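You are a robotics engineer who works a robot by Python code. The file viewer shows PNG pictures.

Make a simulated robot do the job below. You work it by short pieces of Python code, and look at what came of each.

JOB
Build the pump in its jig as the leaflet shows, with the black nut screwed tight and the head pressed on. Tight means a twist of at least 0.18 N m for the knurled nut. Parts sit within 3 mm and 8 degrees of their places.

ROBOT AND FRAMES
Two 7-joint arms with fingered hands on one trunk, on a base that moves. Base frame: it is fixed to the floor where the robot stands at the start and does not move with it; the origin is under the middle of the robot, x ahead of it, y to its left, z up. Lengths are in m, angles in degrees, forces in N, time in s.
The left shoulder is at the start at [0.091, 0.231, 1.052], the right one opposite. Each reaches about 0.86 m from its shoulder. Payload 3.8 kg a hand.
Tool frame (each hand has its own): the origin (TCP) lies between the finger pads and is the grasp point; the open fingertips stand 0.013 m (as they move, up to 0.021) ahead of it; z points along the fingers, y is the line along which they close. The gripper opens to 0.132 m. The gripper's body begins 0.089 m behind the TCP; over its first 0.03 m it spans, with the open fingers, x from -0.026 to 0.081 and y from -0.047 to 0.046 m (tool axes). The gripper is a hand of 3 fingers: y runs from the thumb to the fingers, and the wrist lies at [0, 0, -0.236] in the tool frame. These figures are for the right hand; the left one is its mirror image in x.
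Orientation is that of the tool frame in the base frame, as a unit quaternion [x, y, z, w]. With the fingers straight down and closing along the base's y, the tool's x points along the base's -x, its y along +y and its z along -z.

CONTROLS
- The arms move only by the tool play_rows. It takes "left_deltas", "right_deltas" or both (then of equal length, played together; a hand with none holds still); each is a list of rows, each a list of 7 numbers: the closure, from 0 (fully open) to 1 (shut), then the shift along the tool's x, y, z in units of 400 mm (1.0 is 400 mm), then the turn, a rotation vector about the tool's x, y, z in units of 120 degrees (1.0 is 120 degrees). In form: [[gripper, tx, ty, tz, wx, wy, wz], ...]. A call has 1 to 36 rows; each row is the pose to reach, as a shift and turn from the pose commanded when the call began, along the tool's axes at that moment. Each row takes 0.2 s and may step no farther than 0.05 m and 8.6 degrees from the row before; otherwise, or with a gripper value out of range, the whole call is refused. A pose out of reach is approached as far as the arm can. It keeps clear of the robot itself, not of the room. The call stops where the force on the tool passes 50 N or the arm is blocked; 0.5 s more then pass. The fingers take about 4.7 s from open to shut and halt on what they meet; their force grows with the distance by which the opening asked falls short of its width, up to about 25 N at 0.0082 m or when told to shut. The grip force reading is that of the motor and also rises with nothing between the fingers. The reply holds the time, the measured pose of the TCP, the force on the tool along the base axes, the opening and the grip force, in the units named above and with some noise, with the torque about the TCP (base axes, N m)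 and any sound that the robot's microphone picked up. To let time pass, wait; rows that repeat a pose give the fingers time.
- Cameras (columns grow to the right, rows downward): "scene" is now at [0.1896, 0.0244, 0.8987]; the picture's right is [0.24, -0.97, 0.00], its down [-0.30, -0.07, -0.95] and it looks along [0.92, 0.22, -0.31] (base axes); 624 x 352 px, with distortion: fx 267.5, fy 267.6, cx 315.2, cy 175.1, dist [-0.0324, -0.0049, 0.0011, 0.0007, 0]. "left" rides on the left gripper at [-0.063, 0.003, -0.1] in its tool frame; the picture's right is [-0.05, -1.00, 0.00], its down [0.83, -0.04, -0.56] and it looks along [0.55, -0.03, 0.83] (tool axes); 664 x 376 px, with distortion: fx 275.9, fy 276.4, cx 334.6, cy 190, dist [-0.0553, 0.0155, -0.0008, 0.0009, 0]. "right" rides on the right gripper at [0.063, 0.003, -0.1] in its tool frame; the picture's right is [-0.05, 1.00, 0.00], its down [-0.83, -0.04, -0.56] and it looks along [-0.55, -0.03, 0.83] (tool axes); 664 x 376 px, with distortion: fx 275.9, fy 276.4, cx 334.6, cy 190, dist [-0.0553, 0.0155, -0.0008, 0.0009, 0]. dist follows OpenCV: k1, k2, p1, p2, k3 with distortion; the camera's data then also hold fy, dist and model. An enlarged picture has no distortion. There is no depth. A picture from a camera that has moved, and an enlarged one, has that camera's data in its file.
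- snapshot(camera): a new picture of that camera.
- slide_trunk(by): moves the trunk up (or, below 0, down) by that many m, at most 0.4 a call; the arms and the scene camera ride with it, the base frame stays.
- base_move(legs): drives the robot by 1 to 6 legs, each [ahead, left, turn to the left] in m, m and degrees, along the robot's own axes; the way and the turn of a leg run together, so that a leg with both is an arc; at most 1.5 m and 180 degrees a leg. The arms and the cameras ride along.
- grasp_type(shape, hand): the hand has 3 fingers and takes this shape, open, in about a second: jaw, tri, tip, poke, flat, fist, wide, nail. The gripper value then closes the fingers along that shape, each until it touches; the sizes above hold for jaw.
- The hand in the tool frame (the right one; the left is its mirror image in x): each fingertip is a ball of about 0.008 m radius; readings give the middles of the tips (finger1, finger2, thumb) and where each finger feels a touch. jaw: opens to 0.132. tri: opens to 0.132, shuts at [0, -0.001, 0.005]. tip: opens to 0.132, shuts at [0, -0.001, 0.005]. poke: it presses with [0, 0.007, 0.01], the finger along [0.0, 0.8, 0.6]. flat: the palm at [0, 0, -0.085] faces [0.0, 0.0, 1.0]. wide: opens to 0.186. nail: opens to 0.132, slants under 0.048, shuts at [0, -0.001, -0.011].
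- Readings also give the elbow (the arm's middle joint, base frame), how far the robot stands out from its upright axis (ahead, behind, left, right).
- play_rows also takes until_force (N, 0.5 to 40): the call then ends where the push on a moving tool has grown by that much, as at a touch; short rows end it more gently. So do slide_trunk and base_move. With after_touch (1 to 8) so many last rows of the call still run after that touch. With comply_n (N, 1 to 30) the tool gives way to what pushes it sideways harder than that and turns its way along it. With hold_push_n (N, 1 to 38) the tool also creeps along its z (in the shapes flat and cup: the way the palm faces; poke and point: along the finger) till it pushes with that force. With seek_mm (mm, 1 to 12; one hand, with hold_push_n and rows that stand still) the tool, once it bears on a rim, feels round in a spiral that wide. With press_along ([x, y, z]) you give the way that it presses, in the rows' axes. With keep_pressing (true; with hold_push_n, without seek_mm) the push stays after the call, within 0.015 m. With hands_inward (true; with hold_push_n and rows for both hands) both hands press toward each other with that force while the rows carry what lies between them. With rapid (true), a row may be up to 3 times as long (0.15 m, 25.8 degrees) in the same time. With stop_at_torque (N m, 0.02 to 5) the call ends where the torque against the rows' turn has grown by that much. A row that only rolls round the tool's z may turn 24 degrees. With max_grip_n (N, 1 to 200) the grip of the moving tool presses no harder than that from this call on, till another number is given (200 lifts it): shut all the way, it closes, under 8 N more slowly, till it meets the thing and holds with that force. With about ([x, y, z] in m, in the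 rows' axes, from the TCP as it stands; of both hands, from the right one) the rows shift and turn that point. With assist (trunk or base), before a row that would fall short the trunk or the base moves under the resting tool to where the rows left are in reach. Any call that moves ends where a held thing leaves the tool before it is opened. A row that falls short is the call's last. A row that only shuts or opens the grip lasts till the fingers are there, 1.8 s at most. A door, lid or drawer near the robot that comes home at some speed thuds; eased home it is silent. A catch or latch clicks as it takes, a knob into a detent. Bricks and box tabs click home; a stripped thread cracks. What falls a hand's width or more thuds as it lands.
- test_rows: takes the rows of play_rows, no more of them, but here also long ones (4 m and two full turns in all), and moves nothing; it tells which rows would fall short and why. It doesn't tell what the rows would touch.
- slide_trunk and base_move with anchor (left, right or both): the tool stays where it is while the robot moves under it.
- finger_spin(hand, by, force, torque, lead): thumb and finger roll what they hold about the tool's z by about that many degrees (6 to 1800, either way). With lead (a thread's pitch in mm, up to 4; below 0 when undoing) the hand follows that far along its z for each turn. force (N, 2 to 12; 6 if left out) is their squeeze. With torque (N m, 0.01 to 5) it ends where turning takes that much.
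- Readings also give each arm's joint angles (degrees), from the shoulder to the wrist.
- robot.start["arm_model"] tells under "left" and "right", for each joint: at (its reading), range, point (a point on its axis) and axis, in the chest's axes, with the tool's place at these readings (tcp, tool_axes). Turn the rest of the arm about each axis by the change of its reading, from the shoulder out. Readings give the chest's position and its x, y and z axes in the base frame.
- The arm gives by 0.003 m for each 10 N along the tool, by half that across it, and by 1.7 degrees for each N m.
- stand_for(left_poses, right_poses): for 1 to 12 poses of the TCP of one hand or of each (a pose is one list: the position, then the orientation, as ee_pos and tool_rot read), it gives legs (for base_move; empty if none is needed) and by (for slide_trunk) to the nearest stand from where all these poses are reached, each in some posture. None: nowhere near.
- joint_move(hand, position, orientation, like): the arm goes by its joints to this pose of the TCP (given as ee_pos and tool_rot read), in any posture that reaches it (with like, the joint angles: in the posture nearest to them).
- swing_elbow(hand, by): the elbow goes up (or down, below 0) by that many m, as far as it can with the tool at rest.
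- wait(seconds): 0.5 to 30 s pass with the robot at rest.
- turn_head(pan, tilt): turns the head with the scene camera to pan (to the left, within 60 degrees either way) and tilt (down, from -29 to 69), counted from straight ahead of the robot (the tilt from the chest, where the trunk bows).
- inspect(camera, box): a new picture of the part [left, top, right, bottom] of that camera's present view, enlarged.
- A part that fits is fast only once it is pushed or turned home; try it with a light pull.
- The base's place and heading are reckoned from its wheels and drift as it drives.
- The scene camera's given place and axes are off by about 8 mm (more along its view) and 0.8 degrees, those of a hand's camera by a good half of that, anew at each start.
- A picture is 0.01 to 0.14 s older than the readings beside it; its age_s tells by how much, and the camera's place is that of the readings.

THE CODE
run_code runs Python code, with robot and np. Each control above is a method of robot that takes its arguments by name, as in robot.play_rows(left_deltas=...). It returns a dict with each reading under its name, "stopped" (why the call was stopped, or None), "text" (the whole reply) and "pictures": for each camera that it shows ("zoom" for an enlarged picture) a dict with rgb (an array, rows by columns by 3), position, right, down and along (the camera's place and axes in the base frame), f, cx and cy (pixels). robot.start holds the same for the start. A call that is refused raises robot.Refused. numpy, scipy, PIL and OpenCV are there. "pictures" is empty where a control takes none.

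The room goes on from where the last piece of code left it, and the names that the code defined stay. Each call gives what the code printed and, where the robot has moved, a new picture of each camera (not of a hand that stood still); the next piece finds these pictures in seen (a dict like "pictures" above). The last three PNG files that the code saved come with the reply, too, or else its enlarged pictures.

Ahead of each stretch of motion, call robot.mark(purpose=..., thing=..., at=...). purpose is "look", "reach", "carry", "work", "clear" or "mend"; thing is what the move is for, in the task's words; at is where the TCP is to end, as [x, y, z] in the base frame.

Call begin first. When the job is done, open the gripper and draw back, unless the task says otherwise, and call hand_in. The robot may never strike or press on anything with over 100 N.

Request:
begin()

```text
The code runs in /workdir/runs/start0.
t: 0.0
left_ee_pos: [0.437, 0.3504, 1.1033]
left_tool_rot: [0.0, 1.0, 0.0, 0.001]
left_contact_force: [0.0, -0.5, -0.6]
left_ft_torque: [0.02, -0.03, -0.01]
left_finger_gap: 0.132
left_grasp_force: 0.2
left_shape: jaw
left_fingertips: [[-0.0119, 0.0734, 0.0052], [0.0113, 0.0738, 0.0047], [0.0, -0.0754, 0.0041]]
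left_joint angles: [166.2, 92.8, -100.6, 94.1, -60.3, 115.2, -52.2]
left_elbow: [0.213, 0.4917, 1.2017]
right_ee_pos: [0.3628, -0.0838, 1.0822]
right_tool_rot: [0.001, 1.0, 0.0, 0.001]
right_contact_force: [0.1, -0.2, 0.3]
right_ft_torque: [0.02, -0.02, -0.03]
right_finger_gap: 0.1319
right_grasp_force: 0.0
right_shape: jaw
right_fingertips: [[0.0128, 0.0747, 0.0047], [-0.0114, 0.0738, 0.0051], [0.0001, -0.0747, 0.0038]]
right_joint angles: [137.0, 55.8, -50.0, 108.5, 125.2, -115.2, 6.7]
right_elbow: [0.3712, -0.3454, 1.178]
trunk travel left (down, up): [-0.332, 0.149]
robot x, y, heading: [-0.0016, 0.0018, -0.1]
stands out: [0.525, 0.282, 0.564, 0.417]
chest position: [0.0501, -0.0002, 1.0316]
chest axes: [[0.8622, 0.0, -0.5065], [0.0, 1.0, 0.0], [0.5065, 0.0, 0.8622]]
head pan, tilt: [13.7, 17.9]
at 0 s; pictures: scene, right, left
```

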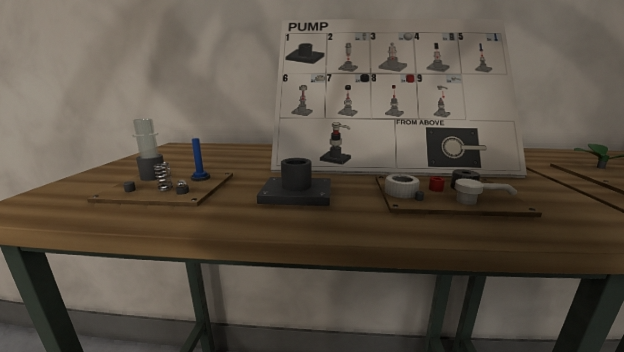

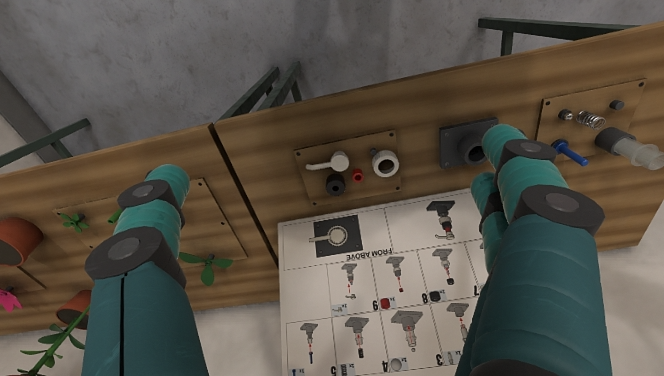

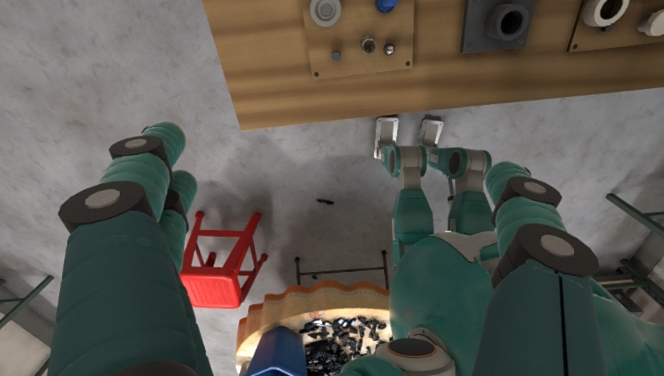

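```python
from PIL import Image
import cv2
def save(p,name,scale=1):
    im=Image.fromarray(p['rgb'] if isinstance(p,dict) else p)
    if scale!=1: im=im.resize((int(im.width*scale),int(im.height*scale)),Image.LANCZOS)
    im.save(name)
Z={}
for n,b in dict(a=[275,15,400,78],b=[390,15,515,78],c=[275,65,400,128]).items():
    r=robot.inspect(camera='scene',box=b); Z[n]=r['pictures']['zoom']; save(Z[n],n+'.png')
    print(Z[n]['rgb'].shape, {k:v for k,v in Z[n].items() if k!='rgb'})
print(robot.start.keys())
print(robot.start['arm_model'])
```

```text
(350, 624, 3) {'position': array([0.1896, 0.0244, 0.8987]), 'right': array([ 0.236 , -0.9718,  0.    ]), 'down': array([-0.2985, -0.0725, -0.9516]), 'along': array([ 0.9248,  0.2246, -0.3072]), 'f': 1313.3, 'cx': 200.5, 'cy': 814.8, 'age_s': 0.043}
(350, 624, 3) {'position': array([0.1896, 0.0244, 0.8987]), 'right': array([ 0.236 , -0.9718,  0.    ]), 'down': array([-0.2985, -0.0725, -0.9516]), 'along': array([ 0.9248,  0.2246, -0.3072]), 'f': 1265.0, 'cx': -356.5, 'cy': 800.0, 'age_s': 0.043}
(350, 624, 3) {'position': array([0.1896, 0.0244, 0.8987]), 'right': array([ 0.236 , -0.9718,  0.    ]), 'down': array([-0.2985, -0.0725, -0.9516]), 'along': array([ 0.9248,  0.2246, -0.3072]), 'f': 1323.5, 'cx': 200.3, 'cy': 566.8, 'age_s': 0.043}
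dict_keys(['stopped', 'text', 't', 'left_ee_pos', 'left_tool_rot', 'left_contact_force', 'left_ft_torque', 'left_finger_gap', 'left_grasp_force', 'left_shape', 'left_fingertips', 'left_joint angles', 'left_elbow', 'right_ee_pos', 'right_tool_rot', 'right_contact_force', 'right_ft_torque', 'right_finger_gap', 'right_grasp_force', 'right_shape', 'right_fingertips', 'right_joint angles', 'right_elbow', 'trunk travel left (down, up)', 'robot x, y, heading', 'stands out', 'chest position', 'chest axes', 'head pan, tilt', 'pictures', 'arm_model'])
{'left': {'at': [166.18, 92.77, -100.65, 94.13, -60.33, 115.16, -52.2], 'range': [[-66.0, 170.0], [-23.0, 147.0], [-147.0, 147.0], [2.0, 144.0], [-164.0, 164.0], [-115.0, 115.0], [-172.0, 172.0]], 'point': [[0.02, 0.1739, 0.0], [0.0249, 0.231, 0.0384], [0.0306, 0.3136, 0.0884], [0.0561, 0.4917, 0.2279], [0.0969, 0.463, 0.3143], [0.1782, 0.3509, 0.4618], [0.206, 0.3509, 0.4144]], 'axis': [[0.0, -0.9553, -0.2955], [-0.9711, -0.0706, 0.2282], [-0.0595, -0.8538, -0.5173], [0.9116, 0.1647, -0.3767], [-0.4014, 0.5541, -0.7292], [0.5282, 0.7905, 0.3099], [-0.5065, 0.0004, 0.8622]], 'slides': [False, False, False, False, False, False, False], 'tcp': [0.2979, 0.3508, 0.258], 'tool_axes': [[-0.8622, -0.0006, -0.5065], [-0.0003, 1.0, -0.0007], [0.5065, -0.0004, -0.8622]]}, 'right': {'at': [136.98, 55.79, -50.01, 108.47, 125.17, -115.17, 6.68], 'range': [[-66.0, 170.0], [-23.0, 147.0], [-147.0, 147.0], [2.0, 144.0], [-164.0, 164.0], [-115.0, 115.0], [-172.0, 172.0]], 'point': [[0.02, -0.1739, 0.0], [0.0339, -0.2325, 0.0337], [0.0855, -0.2738, 0.1044], [0.2016, -0.3464, 0.2862], [0.1861, -0.2653, 0.342], [0.1244, -0.0834, 0.4058], [0.1522, -0.0833, 0.3583]], 'axis': [[0.0, -0.9553, 0.2955], [0.7311, -0.2016, -0.6518], [0.5332, -0.4272, 0.7302], [-0.8337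, -0.4119, 0.3678], [-0.3052, 0.8988, 0.3148], [0.8564, 0.1145, 0.5034], [0.5066, 0.0009, -0.8622]], 'slides': [False, False, False, False, False, False, False], 'tcp': [0.2441, -0.0832, 0.202], 'tool_axes': [[-0.8622, 0.0018, -0.5066], [0.0011, 1.0, 0.0017], [0.5066, 0.0009, -0.8622]]}}
at 0 s; pictures: a.png, b.png, c.png
```

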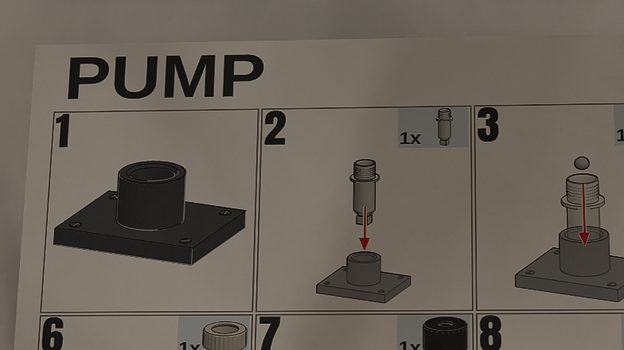

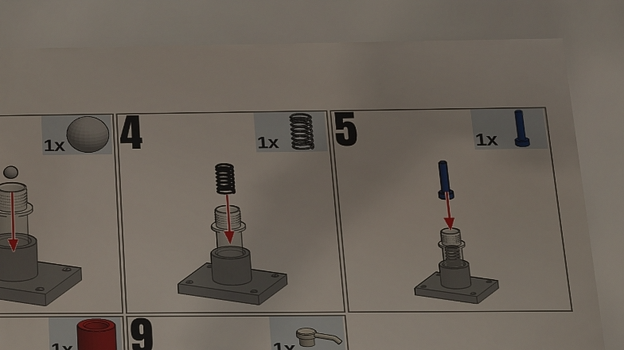

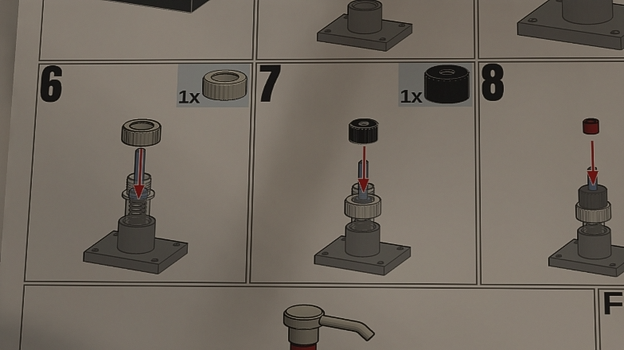

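```python
for n,b in dict(d=[368,68,472,126],e=[290,112,394,170],f=[400,115,504,173]).items():
    r=robot.inspect(camera='scene',box=b); Z[n]=r['pictures']['zoom']; save(Z[n],n+'.png',1.6)
```

```text
at 0 s; pictures: d.png, e.png, f.png
```

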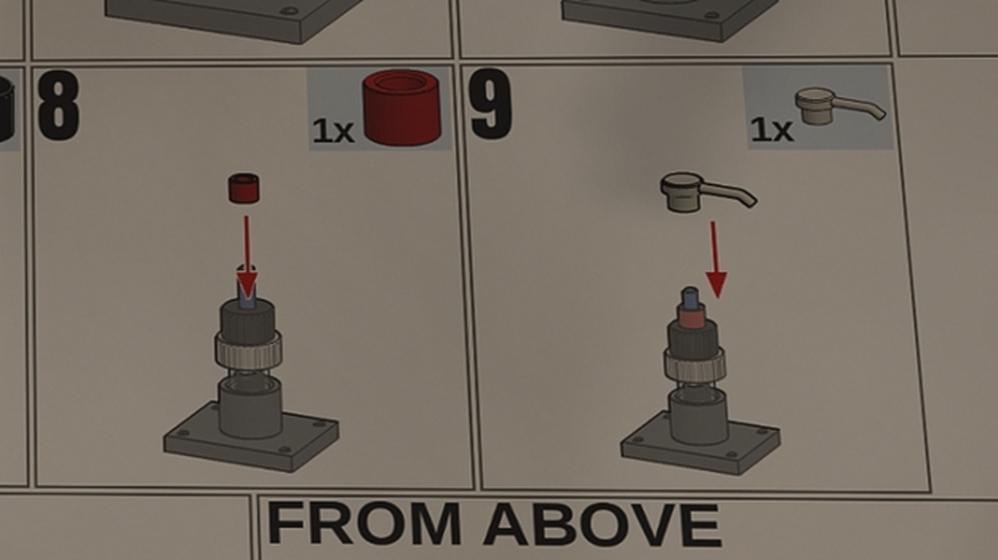

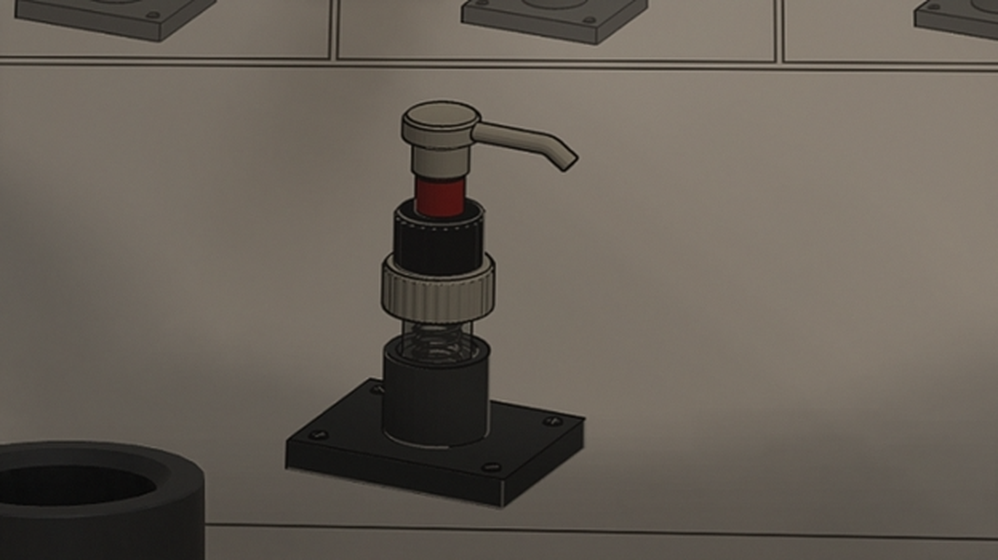

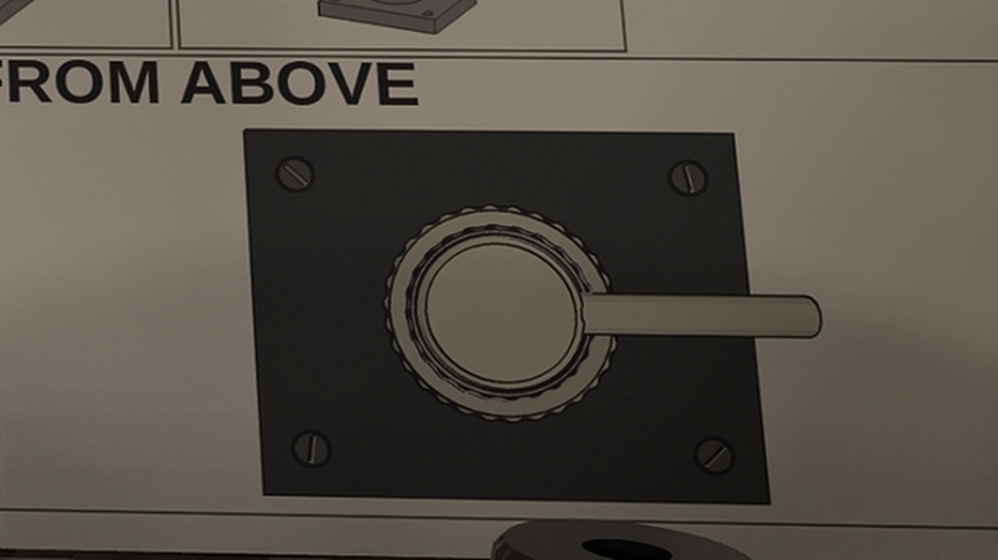

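```python
for n,b in dict(g=[85,110,240,205],h=[245,150,349,210],i=[375,150,545,222]).items():
    r=robot.inspect(camera='scene',box=b); Z[n]=r['pictures']['zoom']; save(Z[n],n+'.png',1.6)
```

```text
at 0 s; pictures: g.png, h.png, i.png
```

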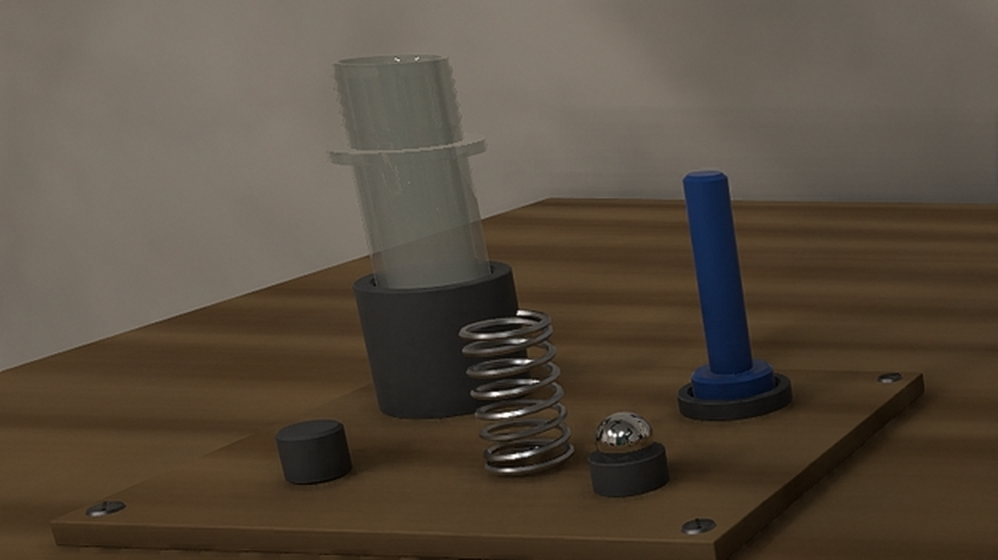

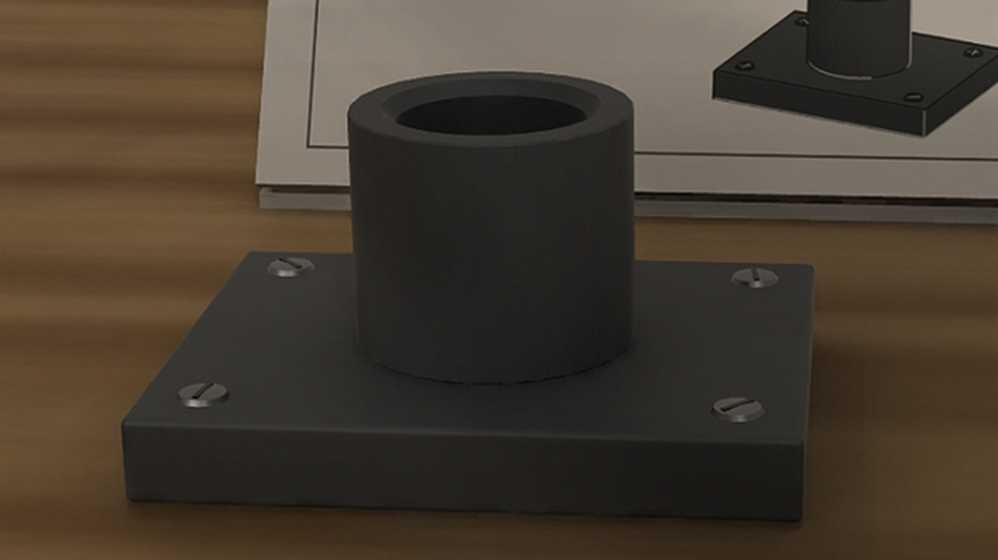

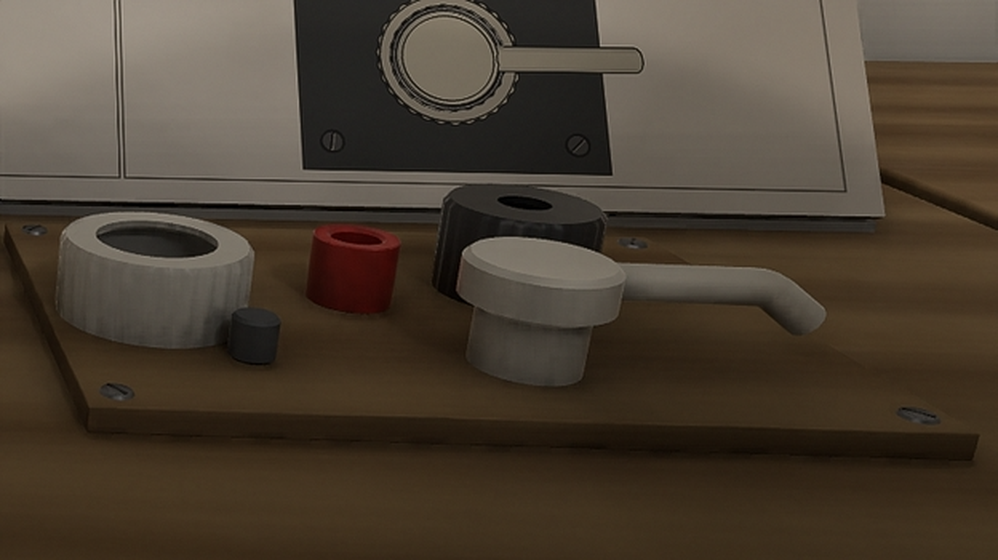

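```python
for n,(c,b) in dict(j=('right',[285,125,415,210]),k=('right',[530,70,664,180]),l=('left',[295,0,435,85])).items():
    r=robot.inspect(camera=c,box=b); Z[n]=r['pictures']['zoom']; save(Z[n],n+'.png',1.6)
    print(Z[n]['rgb'].shape, {k:v for k,v in Z[n].items() if k!='rgb'})
```

```text
(377, 664, 3) {'position': array([ 0.2998, -0.0794,  1.1829]), 'right': array([0.0542, 0.9986, 0.0023]), 'down': array([ 0.8301, -0.0463,  0.5556]), 'along': array([ 0.555 , -0.0282, -0.8314]), 'f': 1217.7, 'cx': 263.4, 'cy': 288.1, 'age_s': 0.027}
(377, 664, 3) {'position': array([ 0.2998, -0.0794,  1.1829]), 'right': array([0.0542, 0.9986, 0.0023]), 'down': array([ 0.8301, -0.0463,  0.5556]), 'along': array([ 0.555 , -0.0282, -0.8314]), 'f': 903.1, 'cx': -502.9, 'cy': 409.7, 'age_s': 0.027}
(377, 664, 3) {'position': array([0.5012, 0.3549, 1.2036]), 'right': array([ 5.310e-02, -9.986e-01, -8.000e-04]), 'down': array([-0.8299, -0.0446,  0.5562]), 'along': array([-0.5554, -0.0289, -0.8311]), 'f': 1164.0, 'cx': 200.3, 'cy': 822.0, 'age_s': 0.041}
at 0 s; pictures: j.png, k.png, l.png
```

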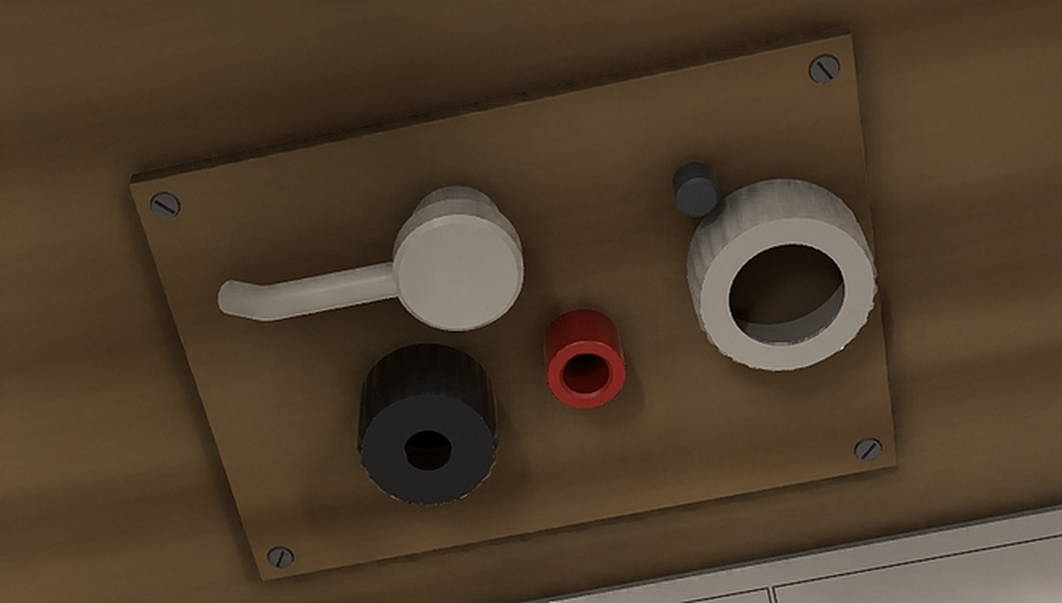

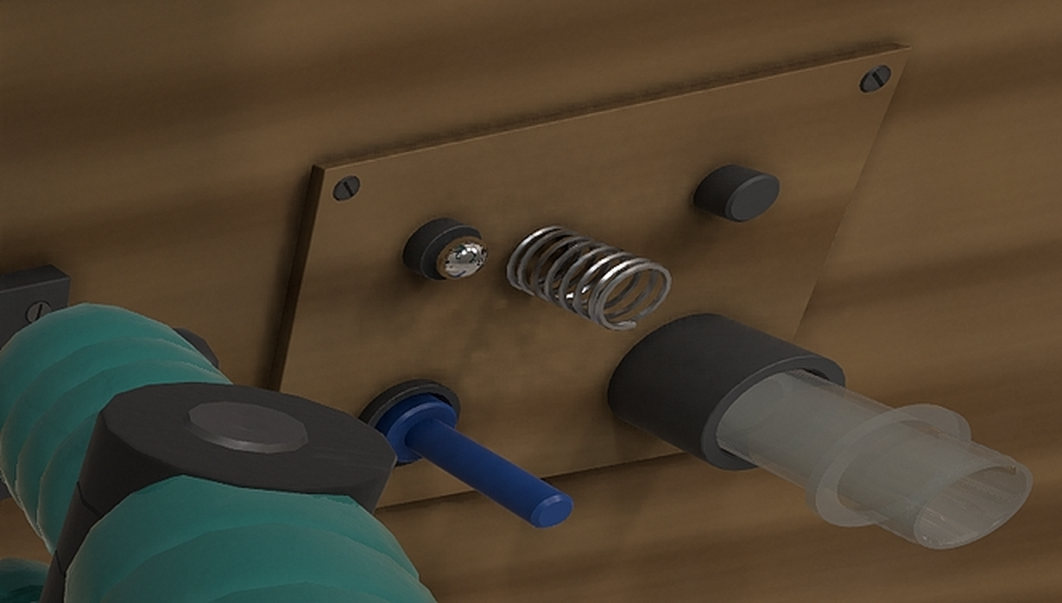

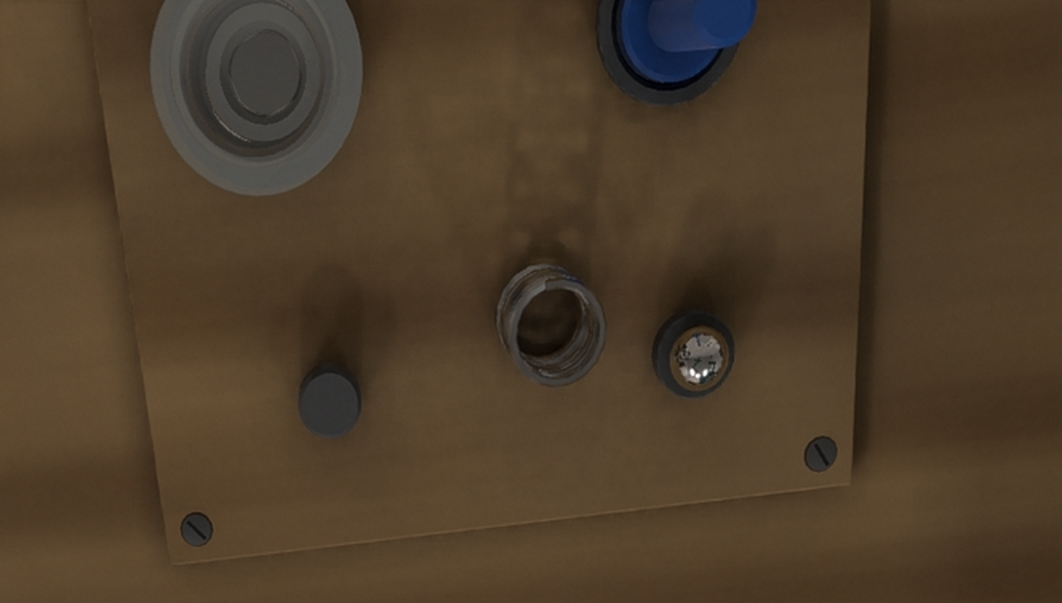

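```python
for n,(c,b) in dict(m=('right',[420,110,530,175]),n=('left',[445,0,555,62]),o=('left',[554,0,664,62])).items():
    r=robot.inspect(camera=c,box=b); Z[n]=r['pictures']['zoom']; save(Z[n],n+'.png',1.6)
    print(Z[n]['rgb'].shape, {k:v for k,v in Z[n].items() if k!='rgb'})
```

```text
(377, 664, 3) {'position': array([ 0.2998, -0.0794,  1.1829]), 'right': array([0.0542, 0.9986, 0.0023]), 'down': array([ 0.8301, -0.0463,  0.5556]), 'along': array([ 0.555 , -0.0282, -0.8314]), 'f': 1553.0, 'cx': -474.1, 'cy': 461.0, 'age_s': 0.027}
(377, 664, 3) {'position': array([0.5012, 0.3549, 1.2036]), 'right': array([ 5.310e-02, -9.986e-01, -8.000e-04]), 'down': array([-0.8299, -0.0446,  0.5562]), 'along': array([-0.5554, -0.0289, -0.8311]), 'f': 1537.3, 'cx': -620.6, 'cy': 1100.8, 'age_s': 0.041}
(377, 664, 3) {'position': array([0.5012, 0.3549, 1.2036]), 'right': array([ 5.310e-02, -9.986e-01, -8.000e-04]), 'down': array([-0.8299, -0.0446,  0.5562]), 'along': array([-0.5554, -0.0289, -0.8311]), 'f': 1554.9, 'cx': -1280.3, 'cy': 1119.8, 'age_s': 0.041}
at 0 s; pictures: m.png, n.png, o.png
```

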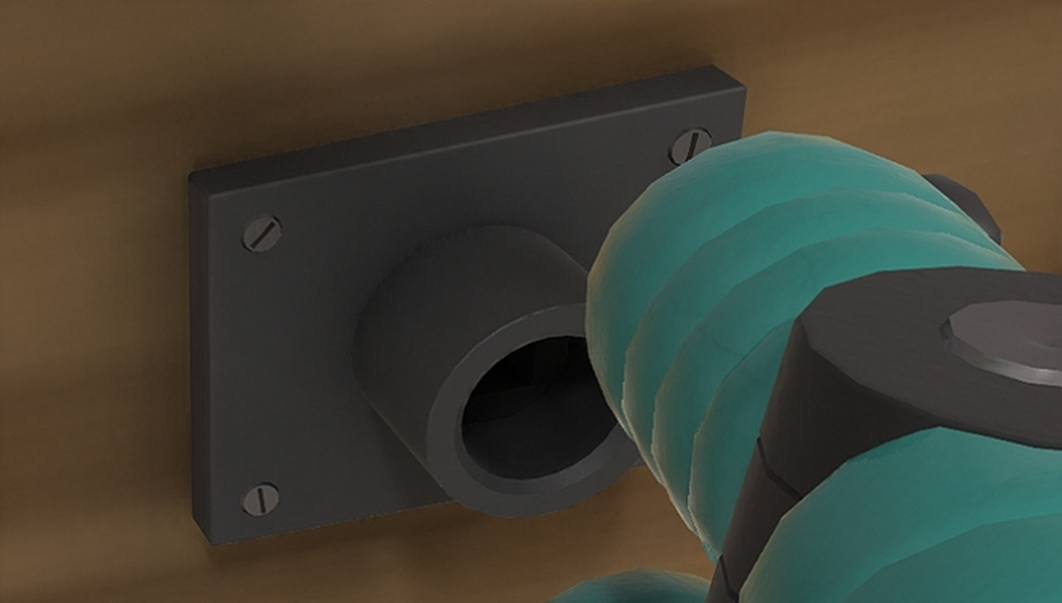

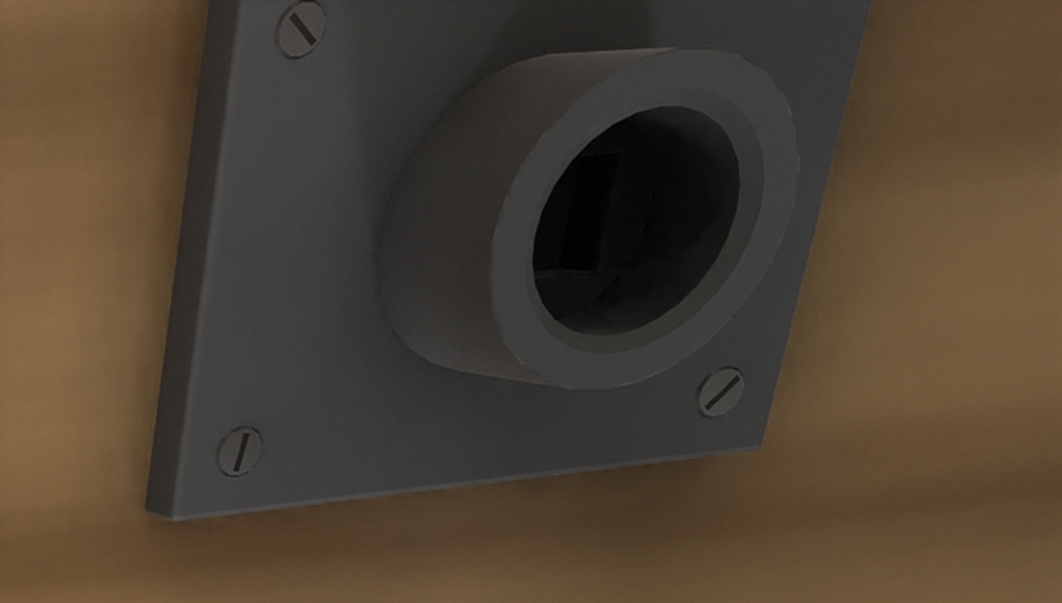

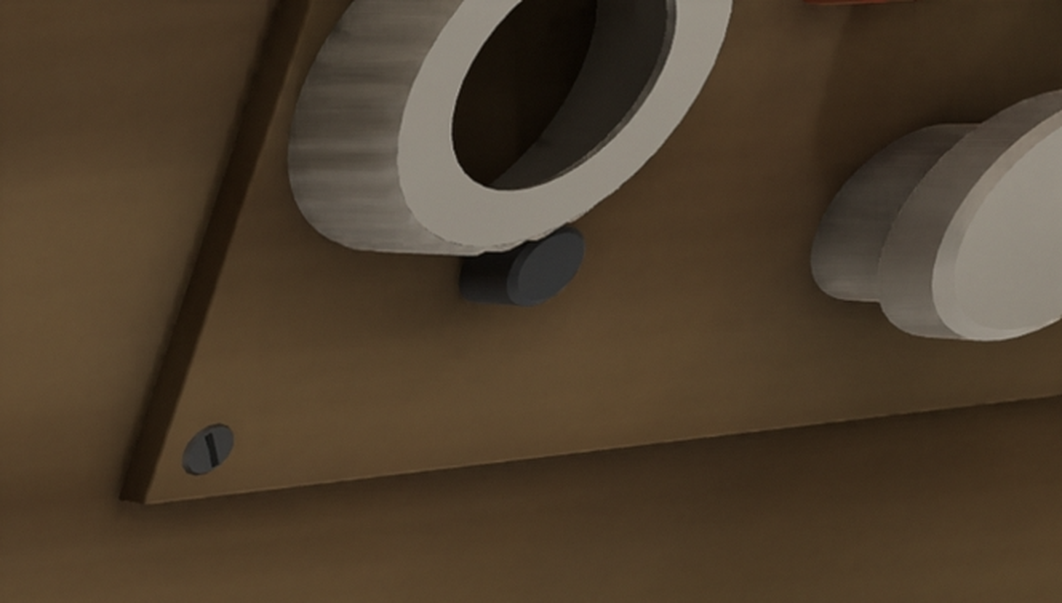

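```python
def bright(rgb,g=0.5,gain=1.0):
    return (np.clip((rgb/255.0*gain),0,1)**g*255).astype(np.uint8)
def zoom(n,c,b,scale=1.6,g=1.0,gain=1.0,avg=1):
    ims=[]
    for i in range(avg):
        r=robot.inspect(camera=c,box=b); p=r['pictures']['zoom']; ims.append(p['rgb'].astype(float))
    p=dict(p); p['rgb']=np.mean(ims,0); Z[n]=p
    save(bright(p['rgb'],g,gain),n+'.png',scale)
    return p
zoom('p','scene',[326,30,372,72],g=0.8,gain=1.5,avg=3)
zoom('q','left',[490,2,535,42],g=0.55,gain=3,avg=6)
zoom('r','right',[455,135,495,170],g=0.55,gain=3,avg=6)
```

```text
at 0 s; pictures: p.png, q.png, r.png
```

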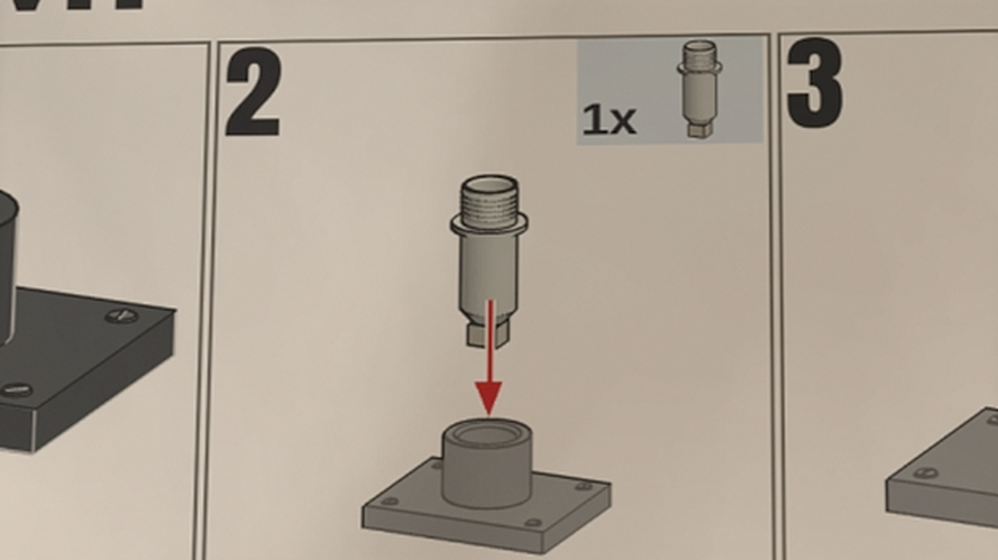

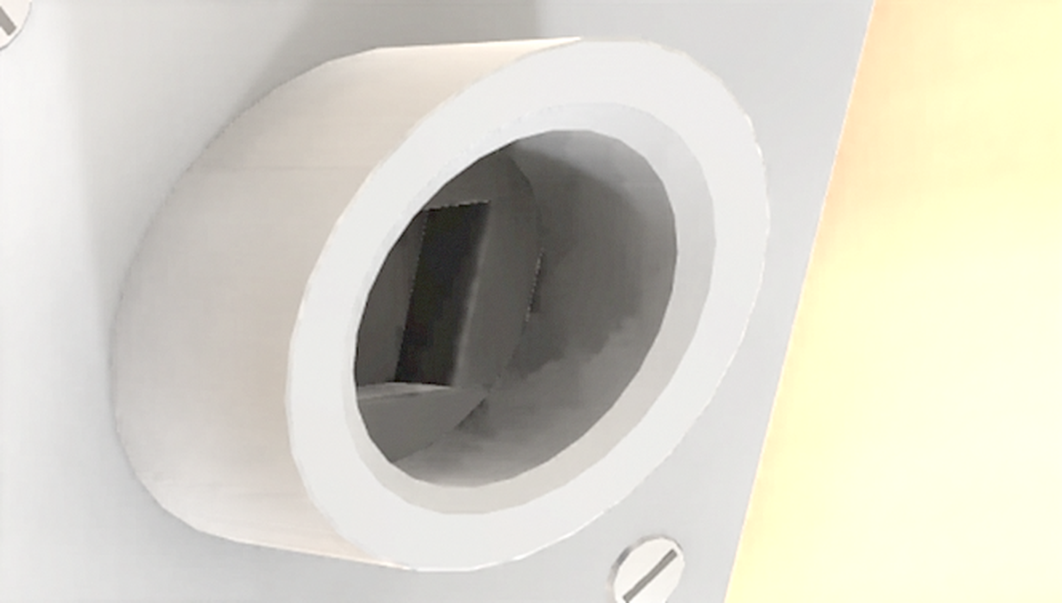

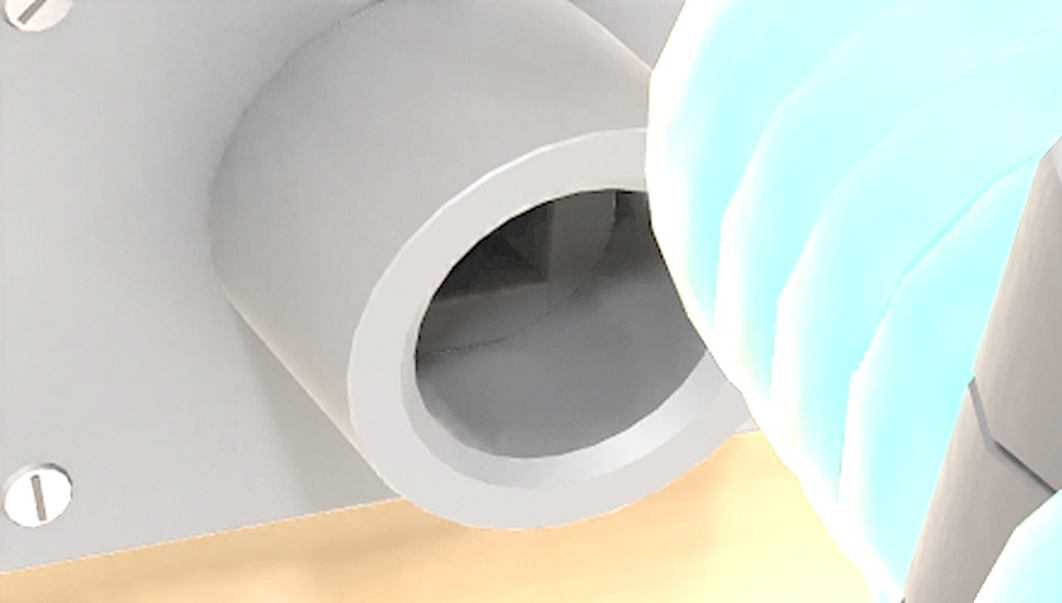

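```python
from scipy.spatial.transform import Rotation as Rot
from scipy.optimize import least_squares
np.set_printoptions(precision=4,suppress=True,linewidth=160)
def ray(p,uv,s=1.6):
    u=(uv[0]+0.5)/s-0.5; v=(uv[1]+0.5)/s-0.5
    d=np.array(p['right'])*(u-p['cx'])/p['f']+np.array(p['down'])*(v-p['cy'])/p['f']+np.array(p['along'])
    return np.array(p['position']),d/np.linalg.norm(d)
def tri(rays):
    A=np.zeros((3,3));b=np.zeros(3)
    for o,d in rays:
        M=np.eye(3)-np.outer(d,d);A+=M;b+=M@o
    x=np.linalg.solve(A,b)
    return x,[round(1000*np.linalg.norm(np.cross(x-o,d)),1) for o,d in rays]
OBS={'jNL':dict(h=(204,394),m=(690,146),n=(240,451)),'jNR':dict(h=(738,408),m=(262,233),n=(720,391)),
'jFL':dict(h=(290,266),n=(301,28)),'jFR':dict(h=(755,277),m=(260,498)),
'lNL':dict(g=(105,508),k=(875,78),l=(196,528)),'lNR':dict(g=(698,526),k=(346,187),l=(820,453)),
'rNL':dict(i=(117,391),j=(824,69),o=(208,449)),'rNR':dict(i=(918,414),j=(165,205)),'rFL':dict(i=(34,230),j=(868,449)),'rFR':dict(i=(633,242),j=(280,557)),
'ball':dict(g=(624,436),k=(463,258),l=(700,358)),'pist':dict(g=(705,176),k=(551,510)),'pegL':dict(g=(310,430),k=(752,197),l=(329,403)),'pegR':dict(i=(256,317),j=(697,196),o=(547,266)),
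'red':dict(i=(357,237),j=(586,374)),'nut':dict(i=(525,203),j=(428,450)),'collar':dict(i=(156,239),j=(787,293)),'head':dict(i=(543,258),j=(458,273)),'body':dict(g=(391,60),k=(972,498)),'spring':dict(g=(506,324),k=(634,296),l=(557,331)),'jig':dict(h=(491,108),n=(645,220))}
for k,o in OBS.items():
    print(k,*tri([ray(Z[n],uv) for n,uv in o.items()]))
```

```text
jNL [0.4678 0.1593 0.7761] [np.float64(5.5), np.float64(3.5), np.float64(3.7)]
jNR [0.4792 0.0893 0.7764] [np.float64(4.6), np.float64(3.0), np.float64(3.5)]
jFL [0.5232 0.1685 0.7763] [np.float64(4.0), np.float64(4.0)]
jFR [0.5249 0.0941 0.7822] [np.float64(1.1), np.float64(1.1)]
lNL [0.4176 0.3744 0.77  ] [np.float64(6.9), np.float64(5.2), np.float64(3.7)]
lNR [0.4389 0.241  0.7699] [np.float64(6.4), np.float64(4.4), np.float64(3.9)]
rNL [0.4772 0.0032 0.7709] [np.float64(3.6), np.float64(2.8), np.float64(3.1)]
rNR [ 0.4987 -0.1469  0.7752] [np.float64(2.1), np.float64(2.1)]
rFL [0.5744 0.0186 0.7753] [np.float64(0.1), np.float64(0.1)]
rFR [ 0.6009 -0.1306  0.7747] [np.float64(1.3), np.float64(1.3)]
ball [0.457  0.2722 0.7816] [np.float64(6.4), np.float64(4.2), np.float64(3.6)]
pist [0.5056 0.2756 0.835 ] [np.float64(3.1), np.float64(3.1)]
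pegL [0.445  0.3467 0.7807] [np.float64(7.0), np.float64(5.0), np.float64(3.9)]
pegR [ 0.5029 -0.0255  0.7795] [np.float64(3.2), np.float64(2.9), np.float64(2.9)]
red [ 0.5399 -0.0521  0.7899] [np.float64(0.7), np.float64(0.7)]
nut [ 0.5555 -0.0899  0.7959] [np.float64(1.0), np.float64(1.0)]
collar [ 0.5188 -0.0068  0.7929] [np.float64(0.3), np.float64(0.3)]
head [ 0.5072 -0.0804  0.7982] [np.float64(1.4), np.float64(1.4)]
body [0.4923 0.349  0.8626] [np.float64(4.2), np.float64(4.2)]
spring [0.4624 0.3042 0.8038] [np.float64(6.7), np.float64(4.7), np.float64(3.8)]
jig [0.5026 0.1286 0.809 ] [np.float64(3.5), np.float64(3.5)]
at 0 s; pictures: none, as the robot has not moved
```

```python
CAM=dict(g='scene',h='scene',i='scene',j='right',k='right',m='right',l='left',n='left',o='left',q='left',r='right')
for n,c in CAM.items(): Z[n]['cam']=c
CAL={c:np.zeros(6) for c in ['scene','left','right']}
def campose(p,cal=None):
    cal=(CAL if cal is None else cal)[p['cam']]
    R=np.array([p['right'],p['down'],p['along']],float).T
    U,_,V=np.linalg.svd(R);R=U@V
    return np.array(p['position'])+R@cal[:3], R@Rot.from_rotvec(cal[3:]).as_matrix()
def proj(p,X,cal=None,s=1.6):
    o,R=campose(p,cal); x=(np.asarray(X)-o)@R
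    u=p['f']*x[...,0]/x[...,2]+p['cx']; v=p['f']*x[...,1]/x[...,2]+p['cy']
    return (np.stack([u,v],-1)+0.5)*s-0.5
def ray(p,uv,s=1.6,cal=None):
    o,R=campose(p,cal)
    u=(uv[0]+0.5)/s-0.5; v=(uv[1]+0.5)/s-0.5
    d=R@np.array([(u-p['cx'])/p['f'],(v-p['cy'])/p['f'],1]); return o,d/np.linalg.norm(d)
def onz(n,uv,z):
    o,d=ray(Z[n],uv); return o+d*(z-o[2])/d[2]
PTS={}
def BA(verbose=True,extra=None):
    names=list(OBS); 
    x0=np.concatenate([CAL['scene'],CAL['left'],CAL['right']]+[PTS[k] if k in PTS else tri([ray(Z[n],uv) for n,uv in OBS[k].items()])[0] for k in names])
    def un(x): return dict(scene=x[:6],left=x[6:12],right=x[12:18]),{k:x[18+3*i:21+3*i] for i,k in enumerate(names)}
    def res(x,det=False):
        cal,P=un(x); r=[];D={}
        for k in names:
            for n,uv in OBS[k].items():
                p=Z[n]; dist=np.dot(P[k]-p['position'],p['along'])
                e=(proj(p,P[k],cal)-uv)/1.6/p['f']*dist
                D[k,n]=e*1000; r+=list(e/0.0004)
        r+=list(cal['scene']/np.array([.005,.005,.008,.009,.009,.009]))
        for c in ['left','right']: r+=list(cal[c]/np.array([.003,.003,.004,.005,.005,.005]))
        for grp in [['jNL','jNR','jFL','jFR'],['lNL','lNR','lFR','lFL','rNL','rNR','rFL','rFR']]:
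            zz=np.array([P[k][2] for k in grp if k in P]); r+=list((zz-zz.mean())/0.0002)
        if extra: r+=list(extra(cal,P))
        return D if det else np.array(r)
    s=least_squares(res,x0,x_scale=0.001,loss='soft_l1')
    cal,P=un(s.x); CAL.update(cal); PTS.update(P)
    C=np.linalg.inv(s.jac.T@s.jac); sd=np.sqrt(np.diag(C))
    if verbose:
        D=res(s.x,True)
        for i,c in enumerate(cal): print(c,cal[c][:3]*1000,np.degrees(cal[c][3:]),'sd',sd[6*i:6*i+3]*1000)
        for i,k in enumerate(names): print(k,P[k],'sd',np.round(sd[18+3*i:21+3*i]*1000,1),{n:round(float(np.linalg.norm(D[k,n])),1) for n in OBS[k]})
BA()
for a,b in [('jNL','jNR'),('jFL','jFR'),('lNL','lNR'),('rNL','rNR'),('rFL','rFR')]:
    d=PTS[a]-PTS[b]; print(a,b,np.linalg.norm(d),np.degrees(np.arctan2(d[1],d[0]))-90)
```

```text
scene [-4.3208  3.8289 -7.9779] [ 0.0921 -0.0937  0.0305] sd [2.4818 4.1193 3.047 ]
left [1.011  0.4705 0.7127] [-0.02    0.0852  0.0302] sd [2.9966 2.5926 3.2027]
right [0.1871 2.7253 0.3727] [0.0177 0.0533 0.1054] sd [2.7539 3.2402 2.8743]
jNL [0.4676 0.1612 0.7753] sd [3.1 2.4 4.5] {'h': 0.2, 'm': 0.2, 'n': 0.1}
jNR [0.4795 0.0907 0.7753] sd [3.1 2.4 4.5] {'h': 0.2, 'm': 0.1, 'n': 0.0}
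jFL [0.5205 0.1702 0.7753] sd [3.3 2.4 4.5] {'h': 0.1, 'n': 0.1}
jFR [0.5323 0.0994 0.7753] sd [3.4 2.4 4.5] {'h': 0.1, 'm': 0.1}
lNL [0.4157 0.3764 0.7693] sd [3.1 3.5 4.5] {'g': 0.2, 'k': 0.1, 'l': 0.1}
lNR [0.4378 0.243  0.7693] sd [3.  2.7 4.5] {'g': 0.1, 'k': 0.2, 'l': 0.1}
rNL [0.4778 0.0037 0.7693] sd [3.2 2.6 4.5] {'i': 0.1, 'j': 0.1, 'o': 0.1}
rNR [ 0.5032 -0.1492  0.7693] sd [3.5 3.6 4.5] {'i': 0.1, 'j': 0.0}
rFL [0.5818 0.021  0.7693] sd [3.7 2.6 4.5] {'i': 0.1, 'j': 0.1}
rFR [ 0.6073 -0.1321  0.7694] sd [4.  3.6 4.5] {'i': 0.2, 'j': 0.1}
ball [0.4559 0.2743 0.7812] sd [3.1 2.8 4.5] {'g': 0.3, 'k': 0.3, 'l': 0.2}
pist [0.5116 0.287  0.8301] sd [3.3 2.9 4.2] {'g': 0.3, 'k': 0.2}
pegL [0.4434 0.3487 0.7803] sd [3.1 3.3 4.5] {'g': 0.1, 'k': 0.1, 'l': 0.1}
pegR [ 0.5037 -0.0254  0.7781] sd [3.3 2.7 4.5] {'i': 0.1, 'j': 0.2, 'o': 0.1}
red [ 0.5459 -0.0518  0.7846] sd [3.6 2.9 4.5] {'i': 0.1, 'j': 0.1}
nut [ 0.5612 -0.0906  0.7912] sd [3.7 3.2 4.4] {'i': 0.1, 'j': 0.1}
collar [ 0.5251 -0.0052  0.7872] sd [3.4 2.7 4.4] {'i': 0.0, 'j': 0.0}
head [ 0.5124 -0.081   0.7931] sd [3.4 3.1 4.4] {'i': 0.1, 'j': 0.1}
body [0.4974 0.3625 0.8588] sd [3.3 3.4 4. ] {'g': 0.3, 'k': 0.2}
spring [0.4612 0.3063 0.8036] sd [3.1 3.  4.3] {'g': 0.1, 'k': 0.2, 'l': 0.1}
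jig [0.5005 0.1304 0.8083] sd [3.1 2.4 4.2] {'h': 0.2, 'n': 0.1}
jNL jNR 0.07148163219961368 9.535407387780765
jFL jFR 0.07175148206320034 9.44874162953127
lNL lNR 0.1351645561275666 9.436621326199628
rNL rNR 0.15494833762204824 9.42894737453517
rFL rFR 0.15522667619148084 9.441356421119082
at 0 s; pictures: none, as the robot has not moved
```

```python
def zoom(n,c,b,scale=1.6,g=0.8,gain=1.5,avg=3):
    ims=[]
    for i in range(avg):
        r=robot.inspect(camera=c,box=[int(round(x)) for x in b]); p=r['pictures']['zoom']; ims.append(p['rgb'].astype(float))
    p=dict(p); p['rgb']=np.mean(ims,0); p['cam']=c; p['g']=g;p['gain']=gain; Z[n]=p
    save(bright(p['rgb'],g,gain),n+'.png',scale)
    return p
def rect(n,c,name,w=0.06,z0=-0.01,z1=0.1,ppm=8000,g=0.8,gain=1.6):
    """picture rectified on the upright plane through c that faces the camera, with mm ticks"""
    p=Z[n];o,R=campose(p); c=np.array(c,float)
    d=c-o; d[2]=0; d/=np.linalg.norm(d); e=np.array([d[1],-d[0],0])
    xs=np.arange(-w/2,w/2,1/ppm); zs=np.arange(z1,z0,-1/ppm)
    X=c[None,None]*[1,1,0]+xs[None,:,None]*e+zs[:,None,None]*np.array([0,0,1.])
    uv=proj(p,X,s=1).astype(np.float32)
    im=cv2.remap(bright(p['rgb'],g,gain),uv[...,0],uv[...,1],cv2.INTER_CUBIC)
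    for z in np.arange(np.ceil(z0*200)/200,z1,0.005):
        y=int(round((z1-z)*ppm)); cv2.line(im,(0,y),(14,y),(255,255,0),1); cv2.putText(im,'%d'%round(z*1000),(16,y+4),0,0.38,(255,255,0),1)
        for x in np.arange(-np.floor(w*100)/200,w/2,0.005):
            cv2.circle(im,(int(round((x+w/2)*ppm)),y),1,(255,0,0) if abs(x)<1e-6 else (0,255,255),-1)
    if name: save(im,name)
    return im
zoom('sb','scene',[120,112,180,186]);zoom('sp','scene',[170,132,230,190]);zoom('ss','scene',[140,150,200,205])
a=rect('sb',PTS['body'],None,0.05,0.76,0.87,7000);b=rect('sp',PTS['pist'],None,0.04,0.76,0.87,7000);c=rect('ss',PTS['spring'],None,0.035,0.76,0.87,7000);d=rect('ss',PTS['ball'],None,0.03,0.76,0.87,7000)
save(np.hstack([a,b,c,d]),'r1.png')
zoom('sc','scene',[378,160,460,210]);zoom('sh','scene',[436,160,525,212])
save(np.hstack([rect('sc',PTS['collar'],None,0.05,0.755,0.815,9000),rect('sc',PTS['red'],None,0.03,0.755,0.815,9000),rect('sh',PTS['nut'],None,0.045,0.755,0.815,9000)]),'r2.png')
save(np.hstack([rect('sh',PTS['head'],None,0.06,0.755,0.815,9000),rect('h',PTS['jig'],None,0.06,0.755,0.815,9000)]),'r3.png')
```

```text
at 0 s; pictures: sh.png, r2.png, r3.png
```

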